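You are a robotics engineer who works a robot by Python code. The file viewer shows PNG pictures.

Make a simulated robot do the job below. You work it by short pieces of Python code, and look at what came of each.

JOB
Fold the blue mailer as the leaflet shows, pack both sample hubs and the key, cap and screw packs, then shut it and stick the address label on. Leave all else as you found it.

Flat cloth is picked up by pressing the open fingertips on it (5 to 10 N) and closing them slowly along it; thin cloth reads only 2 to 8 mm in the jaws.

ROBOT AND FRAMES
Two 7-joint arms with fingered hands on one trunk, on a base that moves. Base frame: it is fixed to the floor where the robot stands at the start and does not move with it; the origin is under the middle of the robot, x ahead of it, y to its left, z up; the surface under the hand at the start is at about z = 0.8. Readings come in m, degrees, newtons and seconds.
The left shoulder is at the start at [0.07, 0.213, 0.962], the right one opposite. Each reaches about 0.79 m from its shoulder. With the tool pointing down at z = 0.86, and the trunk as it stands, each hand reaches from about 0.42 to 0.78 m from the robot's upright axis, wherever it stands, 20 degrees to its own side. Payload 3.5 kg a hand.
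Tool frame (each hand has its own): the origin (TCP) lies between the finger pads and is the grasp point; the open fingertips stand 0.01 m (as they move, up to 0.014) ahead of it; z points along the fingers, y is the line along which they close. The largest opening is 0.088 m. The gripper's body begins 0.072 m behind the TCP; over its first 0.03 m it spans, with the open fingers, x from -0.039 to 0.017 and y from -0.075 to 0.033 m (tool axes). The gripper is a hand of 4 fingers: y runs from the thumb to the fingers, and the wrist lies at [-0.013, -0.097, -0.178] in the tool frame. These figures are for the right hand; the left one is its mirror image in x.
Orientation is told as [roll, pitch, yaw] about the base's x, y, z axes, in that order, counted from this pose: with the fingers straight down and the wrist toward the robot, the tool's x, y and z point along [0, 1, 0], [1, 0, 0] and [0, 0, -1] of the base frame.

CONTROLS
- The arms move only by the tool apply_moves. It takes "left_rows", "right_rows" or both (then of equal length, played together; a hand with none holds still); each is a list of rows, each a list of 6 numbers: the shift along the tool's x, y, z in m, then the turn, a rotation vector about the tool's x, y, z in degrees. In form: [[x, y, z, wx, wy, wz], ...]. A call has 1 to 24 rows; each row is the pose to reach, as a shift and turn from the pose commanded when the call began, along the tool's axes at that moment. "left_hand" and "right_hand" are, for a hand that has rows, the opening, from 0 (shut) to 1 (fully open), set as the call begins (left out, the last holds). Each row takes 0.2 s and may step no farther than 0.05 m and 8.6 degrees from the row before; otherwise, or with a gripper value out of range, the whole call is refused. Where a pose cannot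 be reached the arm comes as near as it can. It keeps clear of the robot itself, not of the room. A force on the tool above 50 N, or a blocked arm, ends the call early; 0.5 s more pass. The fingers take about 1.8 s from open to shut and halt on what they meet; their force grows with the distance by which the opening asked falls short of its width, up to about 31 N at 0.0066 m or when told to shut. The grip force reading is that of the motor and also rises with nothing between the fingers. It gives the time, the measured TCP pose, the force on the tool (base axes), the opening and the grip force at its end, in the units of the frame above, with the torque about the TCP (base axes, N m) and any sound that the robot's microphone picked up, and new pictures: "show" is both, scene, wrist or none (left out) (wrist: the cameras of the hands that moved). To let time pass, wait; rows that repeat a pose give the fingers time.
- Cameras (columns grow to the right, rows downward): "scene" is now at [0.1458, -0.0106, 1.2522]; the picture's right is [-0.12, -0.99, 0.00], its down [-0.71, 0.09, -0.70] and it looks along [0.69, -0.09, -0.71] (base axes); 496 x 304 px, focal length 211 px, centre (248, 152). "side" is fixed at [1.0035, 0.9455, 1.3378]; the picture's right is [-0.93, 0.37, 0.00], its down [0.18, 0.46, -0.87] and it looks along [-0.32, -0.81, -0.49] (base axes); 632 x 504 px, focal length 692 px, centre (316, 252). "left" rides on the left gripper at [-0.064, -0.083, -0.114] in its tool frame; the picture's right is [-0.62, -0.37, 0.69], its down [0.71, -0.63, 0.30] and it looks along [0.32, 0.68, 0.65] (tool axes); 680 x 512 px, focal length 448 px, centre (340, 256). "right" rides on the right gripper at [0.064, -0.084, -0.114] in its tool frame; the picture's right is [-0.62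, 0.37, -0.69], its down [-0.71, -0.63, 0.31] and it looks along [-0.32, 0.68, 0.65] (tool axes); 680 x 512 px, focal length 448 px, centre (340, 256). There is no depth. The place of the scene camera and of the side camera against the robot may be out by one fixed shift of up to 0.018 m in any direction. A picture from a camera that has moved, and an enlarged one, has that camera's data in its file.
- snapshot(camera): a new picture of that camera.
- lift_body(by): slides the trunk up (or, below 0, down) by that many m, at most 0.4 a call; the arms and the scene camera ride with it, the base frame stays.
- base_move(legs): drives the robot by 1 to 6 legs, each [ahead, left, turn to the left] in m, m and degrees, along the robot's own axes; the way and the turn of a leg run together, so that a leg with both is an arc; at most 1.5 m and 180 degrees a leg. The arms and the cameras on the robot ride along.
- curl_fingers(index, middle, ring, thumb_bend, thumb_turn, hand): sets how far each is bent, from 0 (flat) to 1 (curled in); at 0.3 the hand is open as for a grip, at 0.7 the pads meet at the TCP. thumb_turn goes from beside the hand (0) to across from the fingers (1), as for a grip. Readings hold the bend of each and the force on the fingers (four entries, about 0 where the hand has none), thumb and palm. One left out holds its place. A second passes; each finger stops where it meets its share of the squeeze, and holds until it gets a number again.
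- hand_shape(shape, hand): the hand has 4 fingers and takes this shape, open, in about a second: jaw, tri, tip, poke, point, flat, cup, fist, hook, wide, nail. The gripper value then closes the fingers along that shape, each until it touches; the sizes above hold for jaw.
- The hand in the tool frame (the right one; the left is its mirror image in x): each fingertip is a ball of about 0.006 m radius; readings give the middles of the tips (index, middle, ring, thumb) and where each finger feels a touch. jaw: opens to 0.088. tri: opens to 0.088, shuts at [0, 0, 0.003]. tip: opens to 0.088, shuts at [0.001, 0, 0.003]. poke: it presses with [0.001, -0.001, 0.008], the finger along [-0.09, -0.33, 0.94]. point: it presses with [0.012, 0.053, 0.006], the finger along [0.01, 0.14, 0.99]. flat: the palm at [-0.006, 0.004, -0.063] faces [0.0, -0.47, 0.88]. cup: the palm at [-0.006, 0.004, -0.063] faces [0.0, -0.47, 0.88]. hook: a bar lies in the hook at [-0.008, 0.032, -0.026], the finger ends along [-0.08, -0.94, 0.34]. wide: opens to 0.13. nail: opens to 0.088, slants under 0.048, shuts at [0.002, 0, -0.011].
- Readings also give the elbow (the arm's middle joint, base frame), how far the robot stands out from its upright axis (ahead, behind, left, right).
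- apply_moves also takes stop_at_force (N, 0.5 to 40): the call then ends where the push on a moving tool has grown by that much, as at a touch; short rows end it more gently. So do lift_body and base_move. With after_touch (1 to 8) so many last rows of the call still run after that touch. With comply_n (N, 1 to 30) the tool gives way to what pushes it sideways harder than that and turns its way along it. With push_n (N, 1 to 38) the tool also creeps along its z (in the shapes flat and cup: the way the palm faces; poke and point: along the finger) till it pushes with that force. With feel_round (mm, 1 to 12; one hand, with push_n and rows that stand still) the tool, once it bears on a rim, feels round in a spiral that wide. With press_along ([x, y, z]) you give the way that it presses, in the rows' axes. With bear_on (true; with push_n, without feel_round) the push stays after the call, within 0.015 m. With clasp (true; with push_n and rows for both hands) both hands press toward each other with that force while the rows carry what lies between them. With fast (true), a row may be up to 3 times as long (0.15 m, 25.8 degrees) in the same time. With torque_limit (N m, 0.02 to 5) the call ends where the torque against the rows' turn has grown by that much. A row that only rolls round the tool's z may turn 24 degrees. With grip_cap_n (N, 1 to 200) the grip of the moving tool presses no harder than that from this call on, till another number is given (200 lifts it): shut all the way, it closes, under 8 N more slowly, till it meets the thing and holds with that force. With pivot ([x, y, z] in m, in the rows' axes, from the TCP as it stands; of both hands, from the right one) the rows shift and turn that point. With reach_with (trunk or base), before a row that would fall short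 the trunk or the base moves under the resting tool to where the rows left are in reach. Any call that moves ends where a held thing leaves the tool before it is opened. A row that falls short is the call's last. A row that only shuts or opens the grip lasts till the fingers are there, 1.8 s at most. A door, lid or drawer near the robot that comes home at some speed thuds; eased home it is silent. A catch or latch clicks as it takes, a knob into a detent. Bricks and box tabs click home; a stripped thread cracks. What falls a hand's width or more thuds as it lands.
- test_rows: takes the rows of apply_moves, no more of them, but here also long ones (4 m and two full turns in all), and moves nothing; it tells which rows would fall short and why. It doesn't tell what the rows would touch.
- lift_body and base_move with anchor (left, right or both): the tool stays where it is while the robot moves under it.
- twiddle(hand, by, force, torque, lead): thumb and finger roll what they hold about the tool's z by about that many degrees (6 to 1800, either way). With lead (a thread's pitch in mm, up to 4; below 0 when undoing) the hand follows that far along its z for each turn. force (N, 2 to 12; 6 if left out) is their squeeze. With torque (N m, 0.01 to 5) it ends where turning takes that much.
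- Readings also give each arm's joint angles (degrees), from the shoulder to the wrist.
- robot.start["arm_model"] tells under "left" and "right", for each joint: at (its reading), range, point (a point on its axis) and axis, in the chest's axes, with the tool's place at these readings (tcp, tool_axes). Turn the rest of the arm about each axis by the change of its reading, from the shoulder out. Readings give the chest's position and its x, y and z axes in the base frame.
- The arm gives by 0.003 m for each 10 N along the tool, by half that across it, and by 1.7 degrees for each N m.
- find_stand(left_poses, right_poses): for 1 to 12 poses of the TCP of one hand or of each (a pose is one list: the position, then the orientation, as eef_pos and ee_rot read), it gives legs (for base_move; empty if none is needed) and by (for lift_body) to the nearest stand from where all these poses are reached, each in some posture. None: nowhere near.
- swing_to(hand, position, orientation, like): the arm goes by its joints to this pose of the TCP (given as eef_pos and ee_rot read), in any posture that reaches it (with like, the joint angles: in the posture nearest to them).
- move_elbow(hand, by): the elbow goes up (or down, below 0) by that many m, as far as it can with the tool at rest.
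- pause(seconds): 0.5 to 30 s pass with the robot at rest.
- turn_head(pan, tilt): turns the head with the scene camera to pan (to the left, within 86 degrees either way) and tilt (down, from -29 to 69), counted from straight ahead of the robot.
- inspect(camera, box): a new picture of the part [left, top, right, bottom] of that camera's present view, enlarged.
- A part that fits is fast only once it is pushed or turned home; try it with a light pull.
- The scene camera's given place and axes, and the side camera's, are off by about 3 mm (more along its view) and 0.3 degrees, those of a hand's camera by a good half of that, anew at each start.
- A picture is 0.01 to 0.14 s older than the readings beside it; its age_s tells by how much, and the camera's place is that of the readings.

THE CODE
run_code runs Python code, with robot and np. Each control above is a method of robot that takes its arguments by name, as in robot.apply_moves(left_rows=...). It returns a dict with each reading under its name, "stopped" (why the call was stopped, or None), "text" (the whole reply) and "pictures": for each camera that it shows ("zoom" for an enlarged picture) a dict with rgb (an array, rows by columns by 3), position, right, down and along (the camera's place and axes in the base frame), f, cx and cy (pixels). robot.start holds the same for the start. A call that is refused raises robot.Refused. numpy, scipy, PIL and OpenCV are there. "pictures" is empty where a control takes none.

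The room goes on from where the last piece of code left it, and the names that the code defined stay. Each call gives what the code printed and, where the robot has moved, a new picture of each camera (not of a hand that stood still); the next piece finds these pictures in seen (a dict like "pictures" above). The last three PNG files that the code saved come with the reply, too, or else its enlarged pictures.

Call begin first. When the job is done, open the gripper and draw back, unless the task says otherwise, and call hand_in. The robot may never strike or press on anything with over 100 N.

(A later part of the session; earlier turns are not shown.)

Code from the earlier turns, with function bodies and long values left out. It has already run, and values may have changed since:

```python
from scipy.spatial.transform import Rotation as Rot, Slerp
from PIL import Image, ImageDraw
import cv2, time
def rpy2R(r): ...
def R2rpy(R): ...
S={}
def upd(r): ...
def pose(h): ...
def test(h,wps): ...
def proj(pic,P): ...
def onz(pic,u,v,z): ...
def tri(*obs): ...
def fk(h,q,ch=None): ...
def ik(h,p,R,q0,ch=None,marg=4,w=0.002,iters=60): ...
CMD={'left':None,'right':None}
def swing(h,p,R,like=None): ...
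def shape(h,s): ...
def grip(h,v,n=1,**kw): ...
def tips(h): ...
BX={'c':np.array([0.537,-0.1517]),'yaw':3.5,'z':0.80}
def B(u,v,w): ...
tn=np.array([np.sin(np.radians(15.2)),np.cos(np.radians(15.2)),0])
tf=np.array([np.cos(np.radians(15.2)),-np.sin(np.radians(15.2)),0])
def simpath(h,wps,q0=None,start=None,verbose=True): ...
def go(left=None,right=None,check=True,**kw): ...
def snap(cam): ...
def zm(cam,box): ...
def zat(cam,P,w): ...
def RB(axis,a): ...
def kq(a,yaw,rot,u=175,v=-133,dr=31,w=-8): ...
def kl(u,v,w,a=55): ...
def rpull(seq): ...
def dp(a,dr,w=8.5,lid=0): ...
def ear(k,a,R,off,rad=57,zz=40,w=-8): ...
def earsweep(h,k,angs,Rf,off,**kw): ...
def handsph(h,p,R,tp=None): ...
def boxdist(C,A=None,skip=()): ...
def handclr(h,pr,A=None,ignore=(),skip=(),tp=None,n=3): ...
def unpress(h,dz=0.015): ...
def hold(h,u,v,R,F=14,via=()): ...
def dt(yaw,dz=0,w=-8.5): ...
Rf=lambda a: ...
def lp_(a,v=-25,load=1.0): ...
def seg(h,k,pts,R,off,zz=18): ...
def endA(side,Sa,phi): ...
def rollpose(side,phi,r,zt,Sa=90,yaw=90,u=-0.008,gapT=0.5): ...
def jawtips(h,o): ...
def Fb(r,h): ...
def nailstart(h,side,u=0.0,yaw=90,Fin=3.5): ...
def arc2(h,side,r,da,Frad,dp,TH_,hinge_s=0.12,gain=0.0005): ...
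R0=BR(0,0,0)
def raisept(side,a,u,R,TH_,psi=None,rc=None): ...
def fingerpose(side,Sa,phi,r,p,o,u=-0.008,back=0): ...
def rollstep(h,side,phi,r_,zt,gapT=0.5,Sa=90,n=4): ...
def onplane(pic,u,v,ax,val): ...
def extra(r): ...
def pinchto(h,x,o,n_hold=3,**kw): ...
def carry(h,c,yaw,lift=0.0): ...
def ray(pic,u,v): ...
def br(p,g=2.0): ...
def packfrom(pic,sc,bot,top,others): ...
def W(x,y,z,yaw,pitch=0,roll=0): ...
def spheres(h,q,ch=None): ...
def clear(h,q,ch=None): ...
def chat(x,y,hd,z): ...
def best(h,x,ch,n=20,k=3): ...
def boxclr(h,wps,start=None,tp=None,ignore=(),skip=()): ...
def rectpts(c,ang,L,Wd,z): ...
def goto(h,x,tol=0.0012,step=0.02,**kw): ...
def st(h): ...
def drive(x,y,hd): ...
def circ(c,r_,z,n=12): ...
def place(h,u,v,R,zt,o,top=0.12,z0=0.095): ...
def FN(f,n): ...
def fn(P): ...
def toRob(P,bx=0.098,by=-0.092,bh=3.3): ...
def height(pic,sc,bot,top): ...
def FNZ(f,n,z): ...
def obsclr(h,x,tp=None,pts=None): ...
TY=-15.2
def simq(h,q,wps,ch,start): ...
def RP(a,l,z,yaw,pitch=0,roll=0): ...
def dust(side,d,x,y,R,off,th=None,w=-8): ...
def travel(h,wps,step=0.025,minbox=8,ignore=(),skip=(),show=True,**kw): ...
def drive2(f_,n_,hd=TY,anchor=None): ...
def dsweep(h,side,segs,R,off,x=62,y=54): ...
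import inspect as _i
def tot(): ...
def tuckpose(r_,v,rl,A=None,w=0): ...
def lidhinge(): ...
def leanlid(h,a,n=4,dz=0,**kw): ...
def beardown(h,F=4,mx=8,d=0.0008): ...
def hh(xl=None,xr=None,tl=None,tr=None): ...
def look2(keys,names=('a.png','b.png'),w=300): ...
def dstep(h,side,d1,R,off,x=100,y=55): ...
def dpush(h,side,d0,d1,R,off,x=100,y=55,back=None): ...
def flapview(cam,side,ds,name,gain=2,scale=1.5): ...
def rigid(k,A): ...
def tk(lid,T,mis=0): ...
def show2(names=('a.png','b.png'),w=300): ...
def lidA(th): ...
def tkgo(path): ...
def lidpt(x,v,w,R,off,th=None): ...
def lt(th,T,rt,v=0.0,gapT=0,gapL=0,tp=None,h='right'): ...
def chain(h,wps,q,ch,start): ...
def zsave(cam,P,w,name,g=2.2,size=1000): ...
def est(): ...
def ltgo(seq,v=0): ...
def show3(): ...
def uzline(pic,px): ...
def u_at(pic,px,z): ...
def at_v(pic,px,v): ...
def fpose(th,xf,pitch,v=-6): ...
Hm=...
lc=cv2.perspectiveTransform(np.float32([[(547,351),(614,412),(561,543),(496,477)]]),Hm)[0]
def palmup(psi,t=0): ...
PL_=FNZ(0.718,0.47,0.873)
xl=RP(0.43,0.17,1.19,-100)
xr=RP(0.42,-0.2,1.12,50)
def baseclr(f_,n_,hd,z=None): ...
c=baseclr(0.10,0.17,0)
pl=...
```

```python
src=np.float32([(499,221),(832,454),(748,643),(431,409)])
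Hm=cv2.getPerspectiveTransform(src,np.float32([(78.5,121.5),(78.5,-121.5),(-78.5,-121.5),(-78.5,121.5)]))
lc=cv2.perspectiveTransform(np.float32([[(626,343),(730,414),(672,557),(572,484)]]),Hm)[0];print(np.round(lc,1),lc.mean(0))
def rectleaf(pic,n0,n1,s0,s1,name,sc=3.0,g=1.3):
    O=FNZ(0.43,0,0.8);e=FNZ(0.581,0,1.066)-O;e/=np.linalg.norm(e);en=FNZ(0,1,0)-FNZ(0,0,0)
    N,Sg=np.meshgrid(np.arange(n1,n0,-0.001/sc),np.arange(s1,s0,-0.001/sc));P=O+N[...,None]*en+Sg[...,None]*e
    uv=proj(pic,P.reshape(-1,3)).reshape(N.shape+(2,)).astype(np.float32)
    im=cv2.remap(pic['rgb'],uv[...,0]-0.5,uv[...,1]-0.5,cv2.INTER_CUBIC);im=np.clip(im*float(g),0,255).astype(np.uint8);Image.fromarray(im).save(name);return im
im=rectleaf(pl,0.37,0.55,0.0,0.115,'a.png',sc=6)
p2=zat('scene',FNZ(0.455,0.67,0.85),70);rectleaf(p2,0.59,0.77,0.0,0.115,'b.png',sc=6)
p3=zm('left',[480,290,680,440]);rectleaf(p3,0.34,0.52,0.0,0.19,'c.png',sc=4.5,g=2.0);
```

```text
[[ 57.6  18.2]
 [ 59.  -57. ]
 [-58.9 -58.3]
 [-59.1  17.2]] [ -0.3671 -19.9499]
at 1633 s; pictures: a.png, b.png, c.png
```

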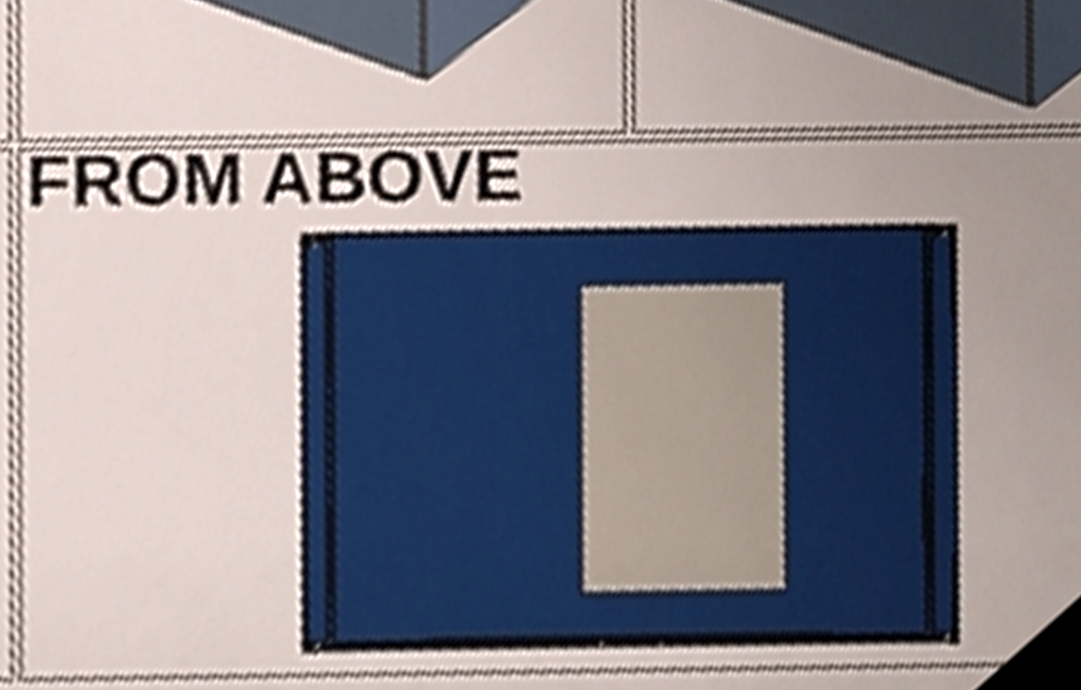

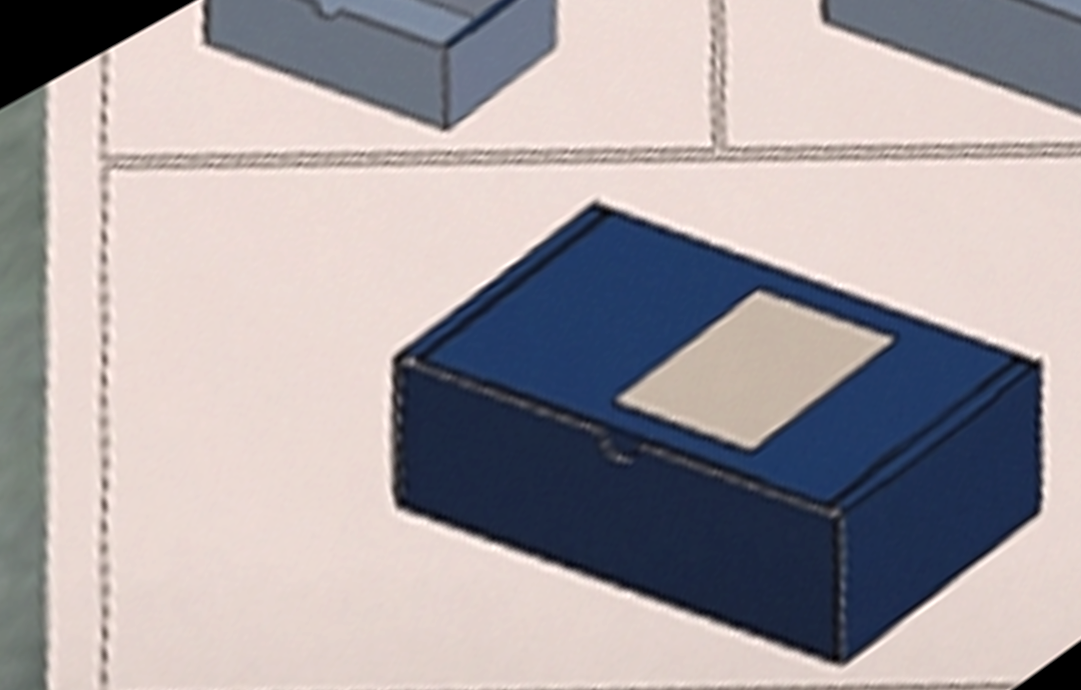

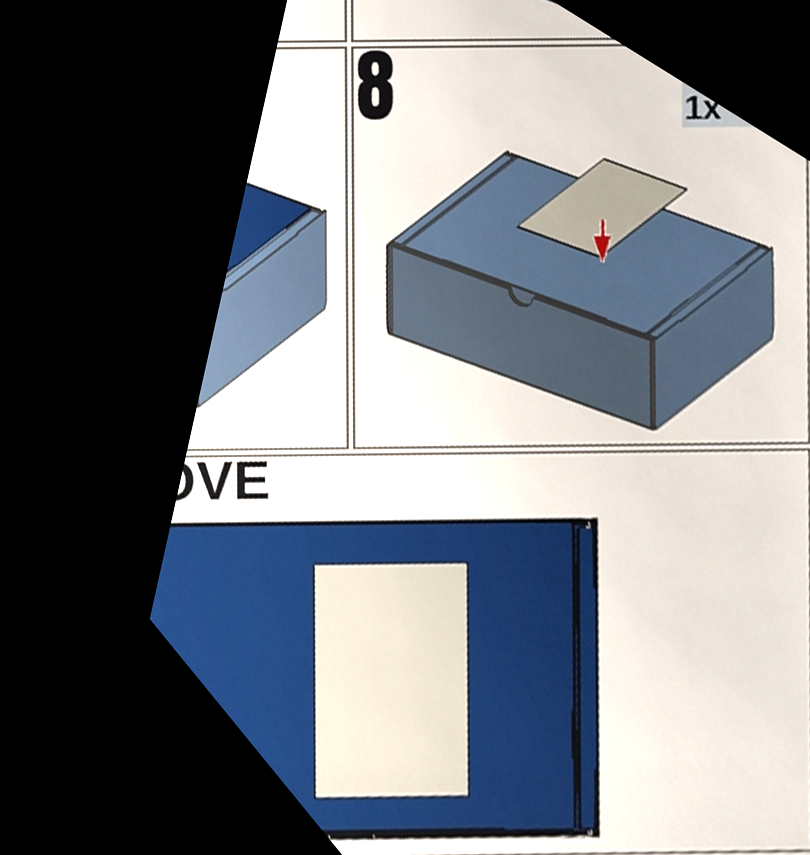

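```python
def labelquad(pic,thr=None,roi=None,name=None):
    im=cv2.GaussianBlur(pic['rgb'],(3,3),0).astype(float);mn=im.min(2);mx=im.max(2)
    m=((im[...,0]>(thr or 110))&(im[...,0]>=0.96*im[...,1])&(im[...,0]>=0.97*im[...,2])).astype(np.uint8)
    if roi is not None:
        mm=np.zeros_like(m);cv2.fillConvexPoly(mm,cv2.convexHull(np.int32(proj(pic,np.array(roi)))),1);m&=mm
    m=cv2.morphologyEx(m,cv2.MORPH_OPEN,np.ones((3,3),np.uint8))
    cs,_=cv2.findContours(m,cv2.RETR_EXTERNAL,cv2.CHAIN_APPROX_NONE);c=max(cs,key=cv2.contourArea);h=cv2.convexHull(c)
    for e in np.arange(1,30,0.5):
        q=cv2.approxPolyDP(h,e,True)
        if len(q)<=4: break
    q=q[:,0].astype(float)+0.5
    if name:
        I=Image.fromarray(pic['rgb']).resize((pic['rgb'].shape[1]*3//2,pic['rgb'].shape[0]*3//2),Image.BICUBIC);d=ImageDraw.Draw(I);d.line([tuple(x*1.5) for x in q]+[tuple(q[0]*1.5)],fill=(255,0,0));I.save(name)
    return q
roi=[FNZ(f_,n_,0.873) for f_,n_ in((0.69,0.415),(0.69,0.525),(0.84,0.525),(0.84,0.415))]
pr=zat('right',FNZ(0.765,0.47,0.873),200);ps=zat('side',FNZ(0.765,0.47,0.87),150)
qr=labelquad(pr,100,roi,'a.png');qs=labelquad(ps,110,roi,'b.png')
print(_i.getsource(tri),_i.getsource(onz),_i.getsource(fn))
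for p_,q in((pr,qr),(ps,qs)): print([np.round(fn(onz(p_,u,v,0.873)),4) for u,v in q])
for s in('tri','tip'):
    shape('right',s);print(s,S['right_fingertips']);grip('right',0.0,n=9);print('  shut',S['right_fingertips'],S['right_finger_gap']);grip('right',0.3,n=6);print('  0.3',S['right_fingertips'])
```

```text
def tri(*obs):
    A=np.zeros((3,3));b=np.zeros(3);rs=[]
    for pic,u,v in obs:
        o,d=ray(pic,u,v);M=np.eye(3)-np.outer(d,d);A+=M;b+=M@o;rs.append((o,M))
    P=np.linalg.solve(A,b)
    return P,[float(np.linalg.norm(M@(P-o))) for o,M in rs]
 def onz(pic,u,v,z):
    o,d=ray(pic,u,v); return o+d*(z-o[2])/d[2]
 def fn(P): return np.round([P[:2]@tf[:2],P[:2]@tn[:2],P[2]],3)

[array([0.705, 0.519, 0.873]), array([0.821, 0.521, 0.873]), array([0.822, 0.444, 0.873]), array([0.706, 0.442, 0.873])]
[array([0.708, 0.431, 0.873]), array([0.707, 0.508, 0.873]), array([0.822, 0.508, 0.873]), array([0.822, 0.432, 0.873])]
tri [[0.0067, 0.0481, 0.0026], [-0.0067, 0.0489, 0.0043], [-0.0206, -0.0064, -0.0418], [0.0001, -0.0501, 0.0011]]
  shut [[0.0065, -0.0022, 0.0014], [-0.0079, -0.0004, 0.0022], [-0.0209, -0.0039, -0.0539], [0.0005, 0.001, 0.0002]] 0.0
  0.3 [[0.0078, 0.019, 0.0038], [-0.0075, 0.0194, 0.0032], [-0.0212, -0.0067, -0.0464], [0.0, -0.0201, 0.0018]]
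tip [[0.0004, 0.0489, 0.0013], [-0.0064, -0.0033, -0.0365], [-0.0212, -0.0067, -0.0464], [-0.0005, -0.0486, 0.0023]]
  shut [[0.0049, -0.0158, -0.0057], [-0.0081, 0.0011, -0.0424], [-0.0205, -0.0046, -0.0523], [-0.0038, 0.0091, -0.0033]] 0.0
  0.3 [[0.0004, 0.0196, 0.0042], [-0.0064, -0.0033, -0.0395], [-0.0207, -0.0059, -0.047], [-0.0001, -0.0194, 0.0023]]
at 1650 s; pictures: scene, right, side, a.png, b.png
```

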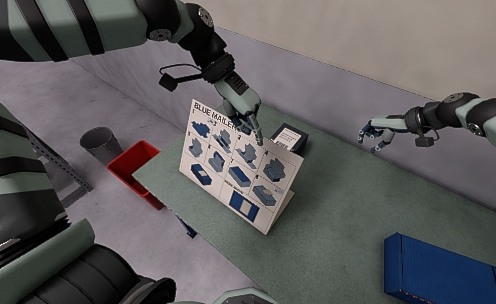

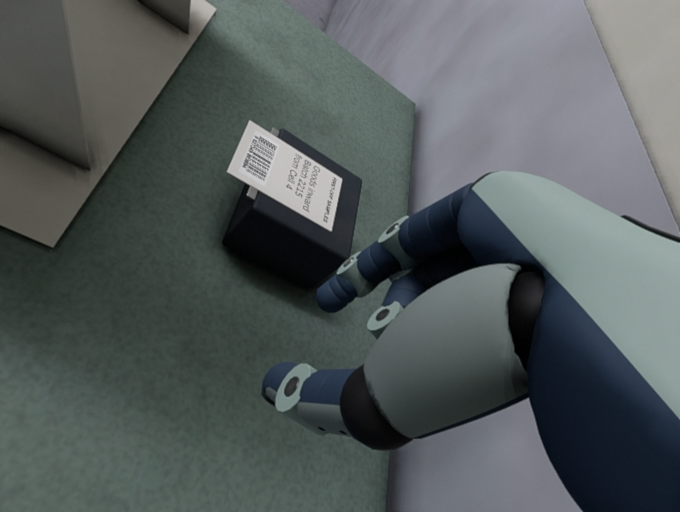

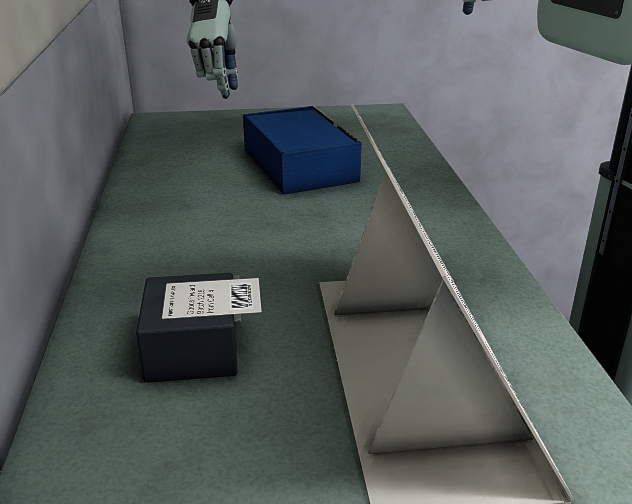

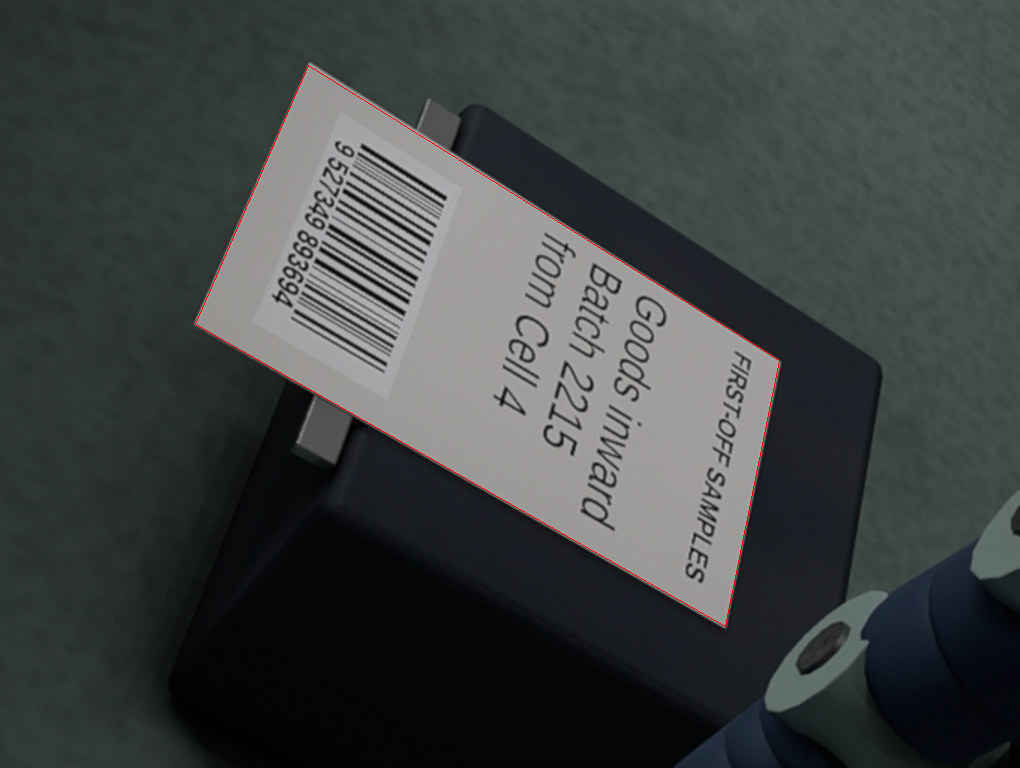

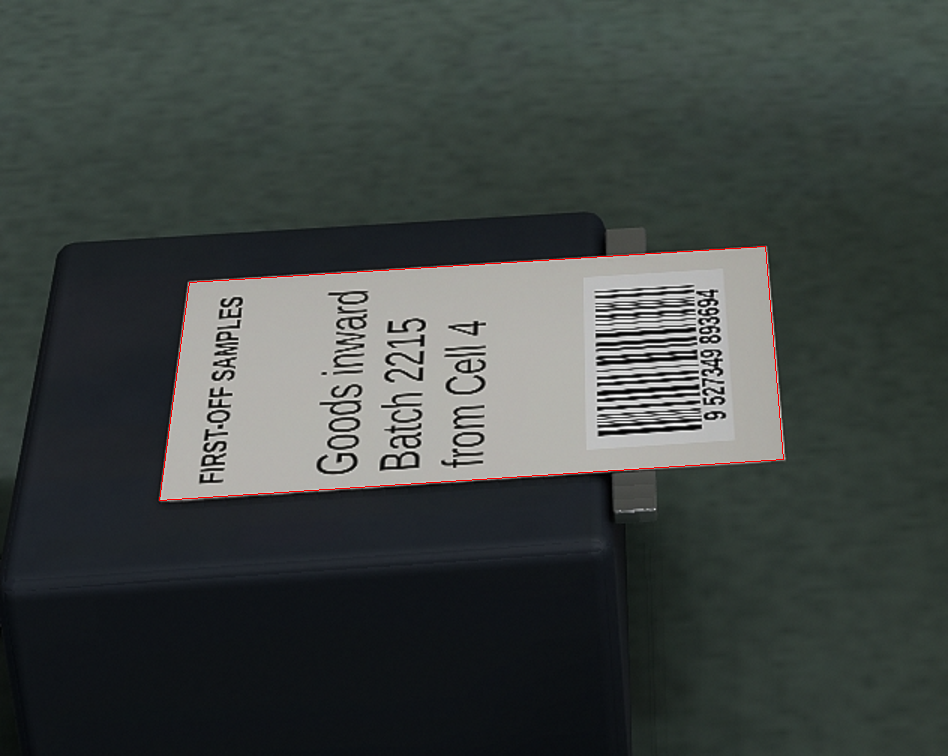

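```python
def order(pic,q):
    P=np.array([fn(onz(pic,u,v,0.875)) for u,v in q]);c=P.mean(0);return [q[np.argmax((P[:,0]-c[0])*a+(P[:,1]-c[1])*b)] for a,b in((-1,-1),(-1,1),(1,1),(1,-1))]
for a,b in zip(order(pr,qr),order(ps,qs)):
    P,e=tri((pr,*a),(ps,*b));print(np.round([P[:2]@tf[:2],P[:2]@tn[:2],P[2]],4),np.round(e,4))
shape('right','jaw')
for al in (25,35):
  R=RB([0,1,0],18)@palmup(BX['yaw']+90-al);Pp=B(-0.046,-0.02,0.11)
  print(al,handclr('right',(Pp,R),tp=jawtips('right',0)))
  for f_,n_,hd,z in [(0.15,0.0,-15,1.2),(0.15,-0.05,0,1.2),(0.2,-0.05,-15,1.2),(0.1,-0.05,0,1.2),(0.15,-0.05,-15,1.1),(0.1,-0.1,-15,1.2)]:
    o=best('right',(Pp,R),chat(*FN(f_,n_),hd,z),n=12,k=2)
    print('  ',f_,n_,hd,z,[(round(float(a),3),round(m),round(float(cl['rwall']),3),np.round(q)) for a,m,cl,q in o])
```

```text
[0.7066 0.438  0.8771] [0.0011 0.0011]
[0.7057 0.5139 0.8772] [0.0013 0.0013]
[0.8197 0.5158 0.8778] [0.0008 0.0008]
[0.8205 0.4397 0.8773] [0.0005 0.0005]
25 [(9, 'F', 'f0'), (9, 'lid', 'f0'), (11, 'T', 'f0')]
   0.15 0.0 -15 1.2 [(0.138, 37, 0.189, array([116.,  21., -12., 107., -47., -25.,  98.])), (0.138, 35, 0.164, array([118.,  33.,   1., 109., -28., -29.,  91.]))]
   0.15 -0.05 0 1.2 [(0.116, 23, 0.176, array([124.,  37., -18., 121., -39., -18.,  88.])), (0.038, 23, 0.038, array([ 91.,  83.,  60., 121.,  30., -19.,  70.]))]
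   0.2 -0.05 -15 1.2 [(0.115, 23, 0.181, array([118.,  18.,  -8., 121., -43., -14.,  92.])), (0.102, 20, 0.183, array([113.,   3., -21., 119., -64.,  -9.,  97.]))]
   0.1 -0.05 0 1.2 [(0.138, 34, 0.156, array([123.,  43.,  -8., 110., -29., -25.,  93.])), (0.093, 33, 0.093, array([122.,  61.,  12., 111.,   0., -27.,  82.]))]
   0.15 -0.05 -15 1.1 [(0.093, 24, 0.093, array([135.,  40.,  15., 120.,  -8., -30.,  98.])), (0.068, 24, 0.068, array([131.,  47.,  25., 120.,   4., -30.,  94.]))]
   0.1 -0.1 -15 1.2 [(0.077, 15, 0.179, array([109.,  -6., -19.,  94., -69., -10., 124.])), (0.075, 43, 0.075, array([105.,  34.,  34., 101.,  -2., -26.,  93.]))]
35 [(11, 'lid', 'f0'), (13, 'F', 'f0'), (15, 'T', 'f0')]
   0.15 0.0 -15 1.2 [(0.121, 27, 0.121, array([121.,  45.,  11., 117., -10., -18.,  89.])), (0.101, 27, 0.101, array([118.,  51.,  19., 117.,   0., -18.,  85.]))]
   0.15 -0.05 0 1.2 [(0.082, 16, 0.197, array([123.,  31., -23., 128., -46.,  -5.,  92.])), (0.082, 16, 0.197, array([124.,  32., -22., 128., -45.,  -5.,  92.]))]
   0.2 -0.05 -15 1.2 [(0.08, 16, 0.194, array([118.,  12., -12., 128., -49.,  -1.,  96.])), (0.031, 6, 0.031, array([ 27.,  59., 141., 127.,  62.,   2.,  74.]))]
   0.1 -0.05 0 1.2 [(0.054, 26, 0.054, array([111.,  76.,  38., 118.,  21., -13.,  81.])), (0.048, 26, 0.048, array([ 96.,  79.,  56., 118.,  27., -13.,  79.]))]
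   0.15 -0.05 -15 1.1 [(0.089, 18, 0.197, array([139.,  14.,  -9., 126., -41., -16., 111.])), (0.085, 17, 0.101, array([139.,  37.,  11., 127.,  -9., -18., 105.]))]
   0.1 -0.1 -15 1.2 [(0.098, 36, 0.098, array([112.,  28.,  23., 108., -12., -12., 104.])), (0.063, 36, 0.063, array([106.,  37.,  38., 108.,   3., -13.,  98.]))]
at 1651 s; pictures: scene, right, side
```

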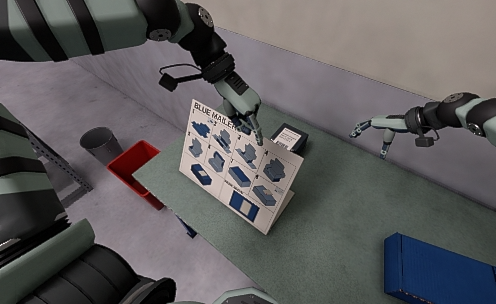

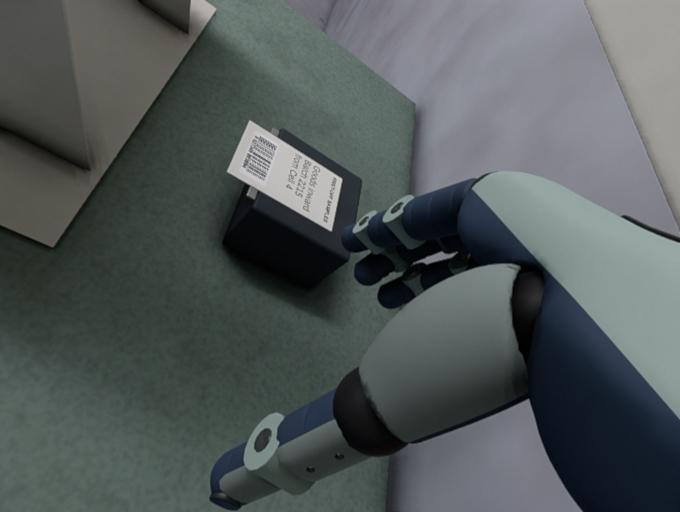

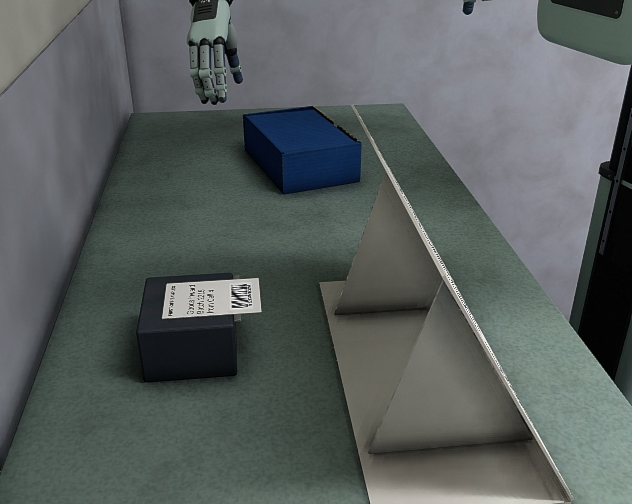

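```python
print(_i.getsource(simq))
AL=28;RPU=palmup(TY+90-AL)
xp=(FNZ(0.62,0.24,1.0),RPU)
o=best('right',xp,None,n=16,k=6)
for a,m,cl,q in o: print(round(float(a),3),round(m),np.round(q),{k:round(float(v),3) for k,v in cl.items()})
qq,e,an=ik('right',xp[0],xp[1],np.array([100,30,45,100,0,0,100.]));print(np.round(qq),e)
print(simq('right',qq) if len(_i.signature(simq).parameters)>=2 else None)
```

```text
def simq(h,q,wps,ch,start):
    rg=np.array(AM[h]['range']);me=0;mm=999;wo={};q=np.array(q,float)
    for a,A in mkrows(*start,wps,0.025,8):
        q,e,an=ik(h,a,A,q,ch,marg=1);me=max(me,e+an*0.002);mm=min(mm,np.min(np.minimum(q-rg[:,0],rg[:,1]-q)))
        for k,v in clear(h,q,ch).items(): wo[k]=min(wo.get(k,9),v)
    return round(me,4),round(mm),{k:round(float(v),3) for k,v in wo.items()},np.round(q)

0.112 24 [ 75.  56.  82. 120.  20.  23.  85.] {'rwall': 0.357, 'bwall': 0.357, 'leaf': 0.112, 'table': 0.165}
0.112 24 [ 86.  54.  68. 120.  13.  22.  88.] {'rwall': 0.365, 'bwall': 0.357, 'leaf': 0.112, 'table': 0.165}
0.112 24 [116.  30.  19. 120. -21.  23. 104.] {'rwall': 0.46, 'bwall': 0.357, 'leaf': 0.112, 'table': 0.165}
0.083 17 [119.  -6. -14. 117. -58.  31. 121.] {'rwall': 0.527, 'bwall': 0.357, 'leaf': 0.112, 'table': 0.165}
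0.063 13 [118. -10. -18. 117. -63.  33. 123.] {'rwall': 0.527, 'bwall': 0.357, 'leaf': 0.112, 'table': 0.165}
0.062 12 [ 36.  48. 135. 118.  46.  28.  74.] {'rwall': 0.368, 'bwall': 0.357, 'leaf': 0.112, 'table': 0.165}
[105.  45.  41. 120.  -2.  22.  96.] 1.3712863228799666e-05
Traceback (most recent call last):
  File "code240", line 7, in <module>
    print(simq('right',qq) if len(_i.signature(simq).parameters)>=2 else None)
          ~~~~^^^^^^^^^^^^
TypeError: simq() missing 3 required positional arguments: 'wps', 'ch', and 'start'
at 1651 s; pictures: none, as the robot has not moved
```

```python
q0=np.array(S['right_joint angles'],float);wo={}
for t in np.linspace(0,1,15):
    q=q0+(qq-q0)*t
    for k,v in clear('right',q).items(): wo[k]=min(wo.get(k,9),round(float(v),3))
print(wo)
if min(wo.values())>0.06:
    shape('right','tip');grip('right',0.4,n=4)
    r=swing('right',xp[0],xp[1],like=qq);st('right')
    print(baseclr(0.19,0.19,0))
```

```text
{'rwall': 0.399, 'bwall': 0.211, 'leaf': 0.111, 'table': 0.165}
t 1657.7 stopped: None
  right [0.6615, 0.068, 1.0003] [-90.0, 86.9, 136.7] F [-0.4, 0.0, 0.2] gap 0.0346 ff [0.0, 0.0, 0.0, 0.0, 0.0, 0.1] q [104.1, 45.9, 41.5, 119.4, -2.5, 19.3, 97.0]
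   stops so far: 1
r [0.662 0.068 1.   ] [-90.0, 86.9, 136.7] q [104.  46.  42. 119.  -2.  19.  97.] {'rwall': 0.394, 'bwall': 0.354, 'leaf': 0.112, 'table': 0.167} gap 0.0346
{'lrwall': 0.937, 'lbwall': 0.399, 'lleaf': 0.137, 'ltable': 0.437, 'rrwall': 0.394, 'rbwall': 0.267, 'rleaf': 0.112, 'rtable': 0.167}
at 1658 s; pictures: scene, right, side
```

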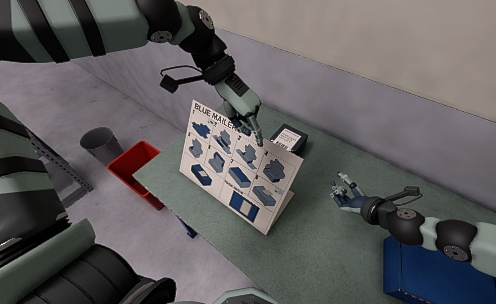

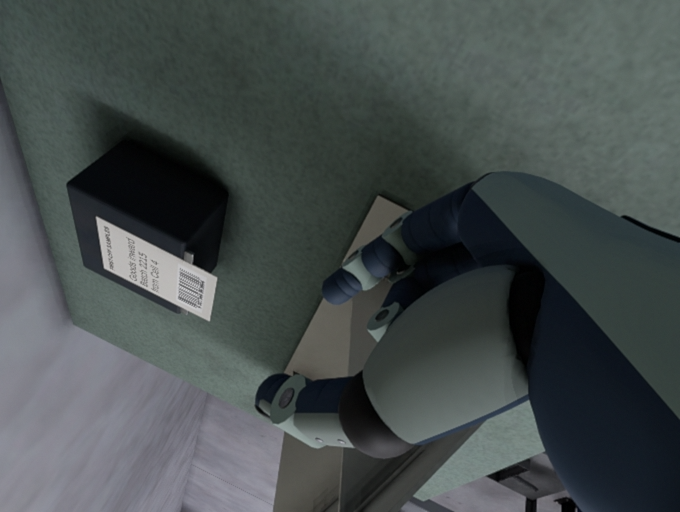

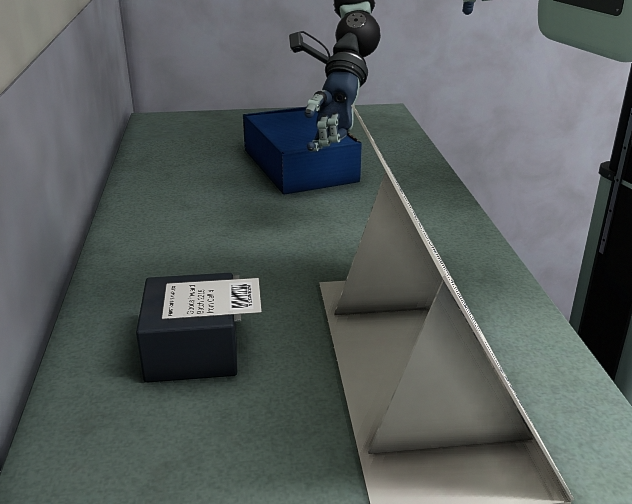

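```python
def poserr(h,x):
    p,R=pose(h);return np.round((p-x[0])*1000,1),np.round(np.degrees(Rot.from_matrix(R@x[1].T).as_rotvec()),1)
print(poserr('right',xp))
r=drive2(0.19,0.19,0);st('right');st('left')
shape('right','tri');grip('right',0.3,n=5);print(S['right_fingertips'])
zt=RPU[:,2]
PG=FNZ(0.706+0.0095,0.472,0.877)
w=[(FNZ(0.675,0.33,0.93),RPU),(PG-zt*0.075,RPU),(PG,RPU)]
simpath('right',w); print(test('right',w))
print([hh(xr=x)[0] for x in w])
```

```text
(array([ 0.3, -1. ,  0.3]), array([ 0.2,  0.2, -0.1]))
[0.2315, 0.1349, 0.4] [0.2367, 0.1343, 1.2496] [] None
r [0.748 0.061 1.   ] [-89.2, 87.1, 137.6] q [104.  46.  42. 119.  -2.  19.  97.] {'rwall': 0.409, 'bwall': 0.27, 'leaf': 0.144, 'table': 0.167} gap 0.0346
l [0.658 0.309 1.189] [0.6, -0.1, -99.5] q [ 151.   43.   37.  105.   29.  -59. -107.] {'rwall': 0.952, 'bwall': 0.405, 'leaf': 0.138, 'table': 0.437} gap 0.0
[[0.0068, 0.0179, 0.0032], [-0.0084, 0.0186, 0.0043], [-0.0211, -0.0072, -0.0464], [-0.0007, -0.0203, 0.002]]
right sim err 0.000 jointmargin 24 {'rwall': 0.434, 'bwall': 0.261, 'leaf': 0.04, 'table': 0.042} [ 76.   1.  54.  69.   1.  20. 105.]
every row is in reach
right fingertips at the last pose, as now bent (base frame): [[0.817, 0.27, 0.863], [0.807, 0.281, 0.862], [0.764, 0.252, 0.888], [0.813, 0.272, 0.901]]
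[247, 229, 204]
at 1663 s; pictures: scene, right, left, side
```

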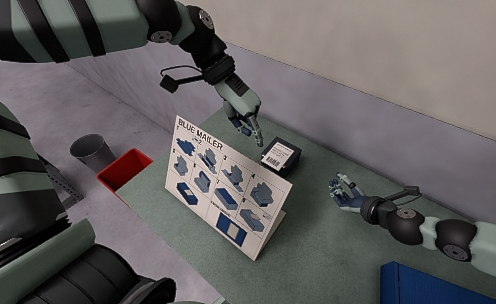

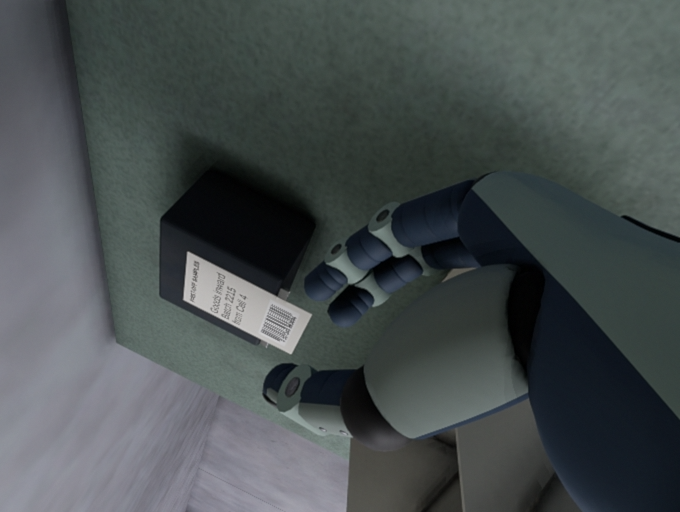

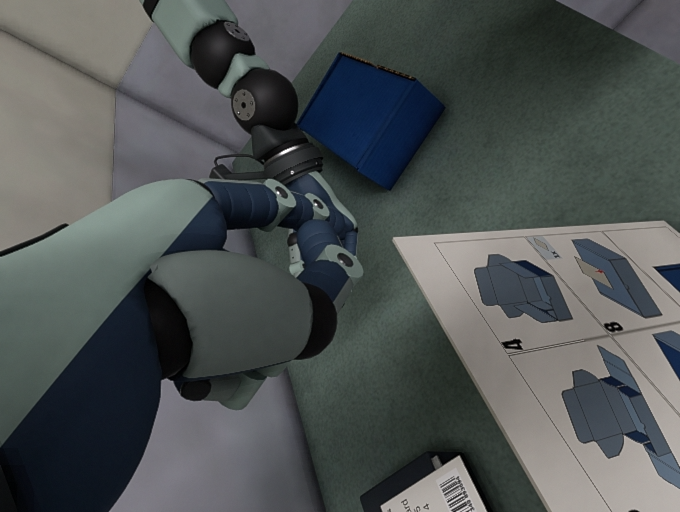

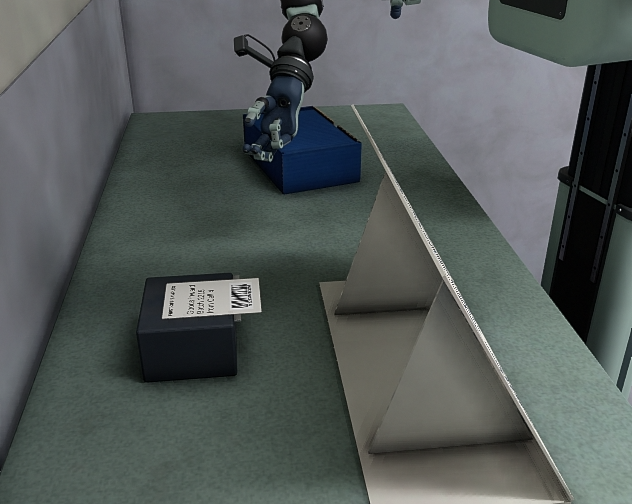

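```python
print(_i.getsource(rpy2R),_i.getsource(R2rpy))
print(np.round(RPU,3),R2rpy(RPU));p,R=pose('right');print(np.round(R,3))
pc=snap('right');Ct=np.array([[-0.62,0.37,-0.69],[-0.71,-0.63,0.31],[-0.32,0.68,0.65]]).T
Cb=np.c_[pc['right'],pc['down'],pc['along']];print(np.round(Cb@np.linalg.inv(Ct),3))
print(np.round(fk('right',np.array(S['right_joint angles']))[1],3))
```

```text
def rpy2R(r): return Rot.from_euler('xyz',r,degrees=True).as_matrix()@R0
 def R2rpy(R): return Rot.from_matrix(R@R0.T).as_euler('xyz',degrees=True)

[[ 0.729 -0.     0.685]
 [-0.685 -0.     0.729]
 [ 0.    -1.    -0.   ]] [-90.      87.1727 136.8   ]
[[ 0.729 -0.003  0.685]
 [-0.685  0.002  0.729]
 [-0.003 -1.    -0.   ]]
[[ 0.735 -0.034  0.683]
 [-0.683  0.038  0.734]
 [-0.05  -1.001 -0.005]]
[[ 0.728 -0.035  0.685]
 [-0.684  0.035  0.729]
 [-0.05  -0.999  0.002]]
at 1663 s; pictures: none, as the robot has not moved
```

```python
print(R0)
R0_old=R0.copy();R0=np.array([[0,1,0],[1,0,0],[0,0,-1.]]).T
CMD['left']=CMD['right']=None
for h in('left','right'):
    p,R=pose(h);print(h,np.round(np.degrees(Rot.from_matrix(R.T@fk(h,np.array(S[h+'_joint angles']))[1]).as_rotvec()),2))
import types
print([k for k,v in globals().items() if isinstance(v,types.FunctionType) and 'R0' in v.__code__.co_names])
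print(R2rpy(RPU),poserr('right',(pose('right')[0],RPU)))
```

```text
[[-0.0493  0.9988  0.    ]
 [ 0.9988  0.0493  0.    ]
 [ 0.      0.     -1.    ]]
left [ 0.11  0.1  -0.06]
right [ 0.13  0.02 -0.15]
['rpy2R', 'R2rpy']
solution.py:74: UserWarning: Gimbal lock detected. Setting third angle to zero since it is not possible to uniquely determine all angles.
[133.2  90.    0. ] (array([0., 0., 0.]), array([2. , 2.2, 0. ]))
at 1663 s; pictures: none, as the robot has not moved
```

```python
import warnings;warnings.filterwarnings('ignore')
def fnz(P): return np.round(np.array([P[:2]@tf[:2],P[:2]@tn[:2],P[2]])*1000,1)
def fkchk(h): 
    p,R=pose(h);return np.round(np.degrees(Rot.from_matrix(R.T@fk(h,np.array(S[h+'_joint angles']))[1]).as_rotvec()),1)
travel('right',[(FNZ(0.68,0.33,0.93),RPU)]);print(S['right_ee_rot'],fkchk('right'))
r=goto('right',(PG-zt*0.075,RPU),step=0.015);st('right');print(fkchk('right'),poserr('right',(PG-zt*0.075,RPU)))
roi=[FNZ(f_,n_,0.877) for f_,n_ in((0.695,0.425),(0.695,0.53),(0.835,0.53),(0.835,0.425))]
pr=snap('right');ps=zat('side',FNZ(0.735,0.45,0.875),150)
qr=labelquad(pr,100,roi,'a.png');qs=labelquad(ps,110,roi,'b.png')
for a,b in zip(order(pr,qr),order(ps,qs)):
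    P,e=tri((pr,*a),(ps,*b));print(fnz(P),np.round(e,4),fnz(onz(pr,*a,0.877)))
print([fnz(t) for t in tips('right')])
im=Image.open('b.png');d=ImageDraw.Draw(im)
for t in tips('right'):
    u,v=proj(ps,t)*1.5;d.ellipse([u-4,v-4,u+4,v+4],outline=(255,255,0))
im.save('b.png')
```

```text
r [0.742 0.139 0.931] [163.7, 89.8, 30.6] q [ 89.  28.  45. 109. -10.  31.  95.] {'rwall': 0.495, 'bwall': 0.297, 'leaf': 0.091, 'table': 0.095} gap 0.0259
[163.7, 89.8, 30.6] [ 0.2 -0.1 -0.1]
r [0.763 0.214 0.877] [1.5, 89.9, -131.5] q [79. 13. 49. 90. -7. 30. 99.] {'rwall': 0.542, 'bwall': 0.297, 'leaf': 0.047, 'table': 0.044} gap 0.0259
[ 0.3 -0.  -0.1] (array([-0.1,  0.7,  0.3]), array([-0.1,  0.1,  0.2]))
[707.6 434.2 874.4] [0.0001 0.0001] [707.  429.6 877. ]
[706.4 509.1 874. ] [0.0005 0.0005] [705.1 501.1 877. ]
[820.4 512.4 875.5] [0.0005 0.0005] [817.2 507.7 877. ]
[819.3 438.2 875. ] [0.0024 0.0024] [812.2 432.3 877. ]
[array([687.5, 406. , 859.4]), array([674.6, 414.1, 858.7]), array([639.7, 375.2, 884.6]), array([680.4, 408.5, 897.6])]
at 1668 s; pictures: scene, right, side, a.png, b.png
```

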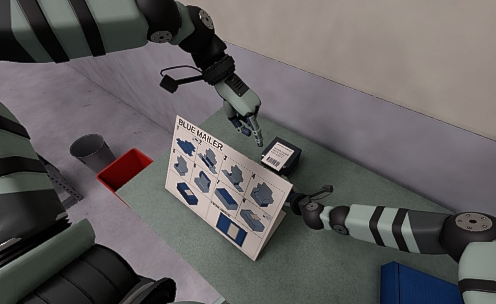

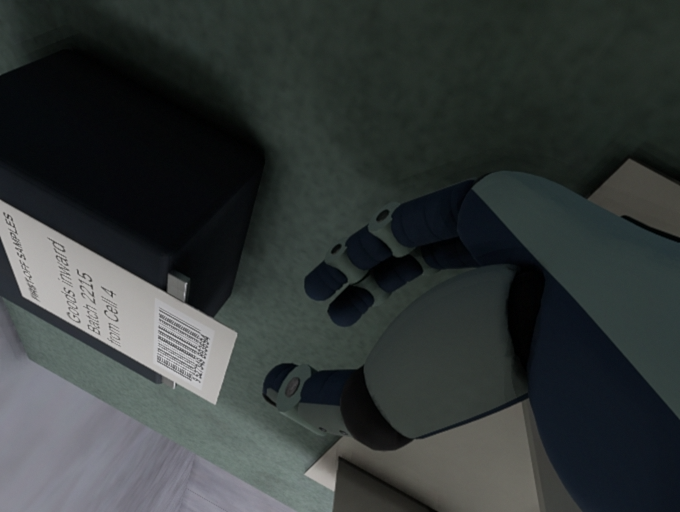

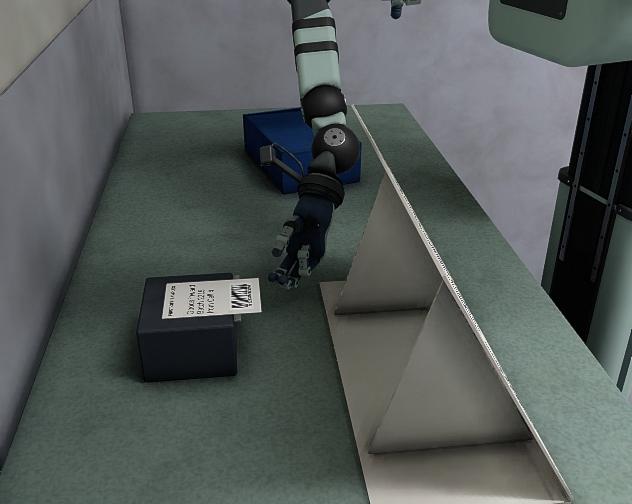

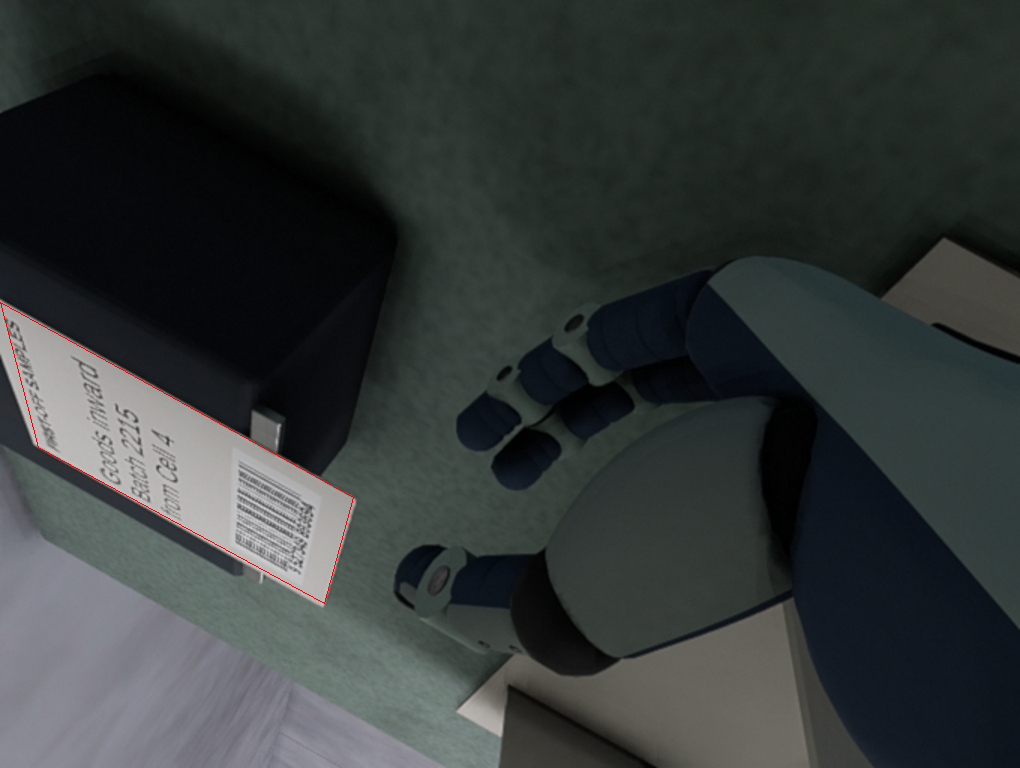

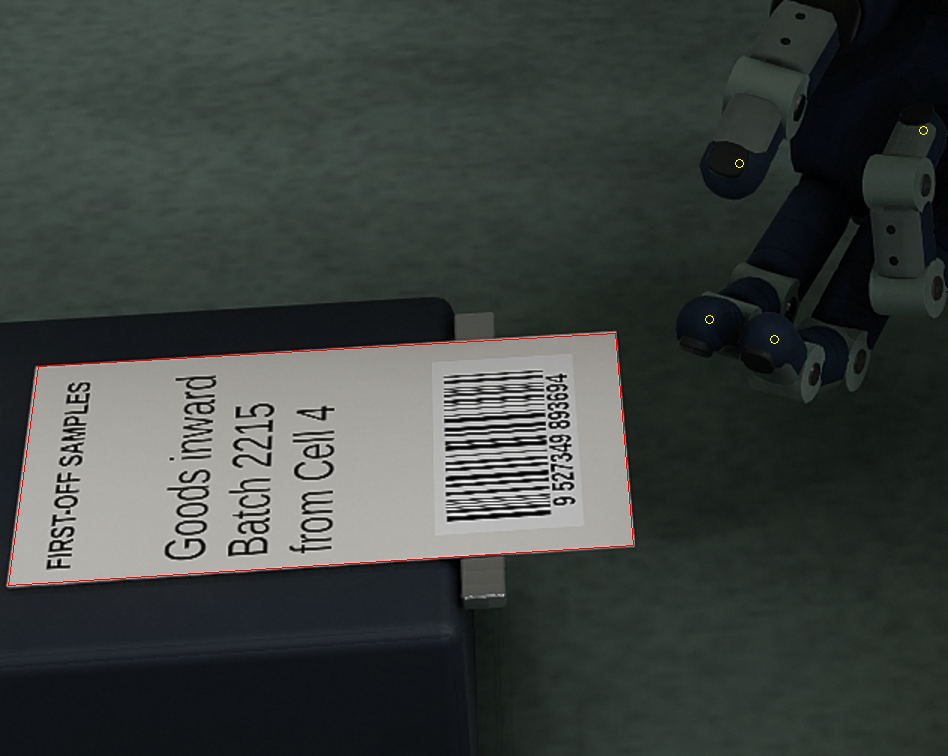

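```python
PG=FNZ(0.716,0.469,0.8738)
r=goto('right',(PG-zt*0.03,RPU),step=0.01)
r=go(right=[(PG,RPU)],step=0.004,hold=2,meas=True,quiet=True,stop_at_force=2.5);print(extra(r),r['stopped'])
if not r['stopped']: r=goto('right',(PG,RPU),tol=0.0007)
print([fnz(t) for t in tips('right')],S['right_finger forces'],S['right_contact_force']);st('right')
def sidez(P,w,name,g=1.5,h='right'):
    ps=zat('side',P,w);im=Image.fromarray(np.clip(ps['rgb']*float(g),0,255).astype(np.uint8)).resize((948,756),Image.BICUBIC);d=ImageDraw.Draw(im)
    for t in tips(h):
        u,v=proj(ps,t)*1.5;d.ellipse([u-4,v-4,u+4,v+4],outline=(255,255,0))
    im.save(name);return ps
sidez(FNZ(0.735,0.46,0.875),120,'a.png');zsave('right',PG,260,'b.png',g=1.6,size=900);
```

```text
[] None
[array([723.6, 466.8, 856. ]), array([710.7, 474.9, 855.3]), array([675.7, 436.2, 881.2]), array([716.6, 469.1, 894.2])] [0.0, 0.1, 0.0, 0.0, 0.0, 0.0] [-0.3, 0.7, 0.4]
r [0.814 0.263 0.874] [-96.8, 89.7, 129.8] q [ 76.   3.  54.  70.  -0.  21. 104.] {'rwall': 0.543, 'bwall': 0.261, 'leaf': 0.046, 'table': 0.04} gap 0.0259
at 1674 s; pictures: scene, right, side, a.png, b.png
```

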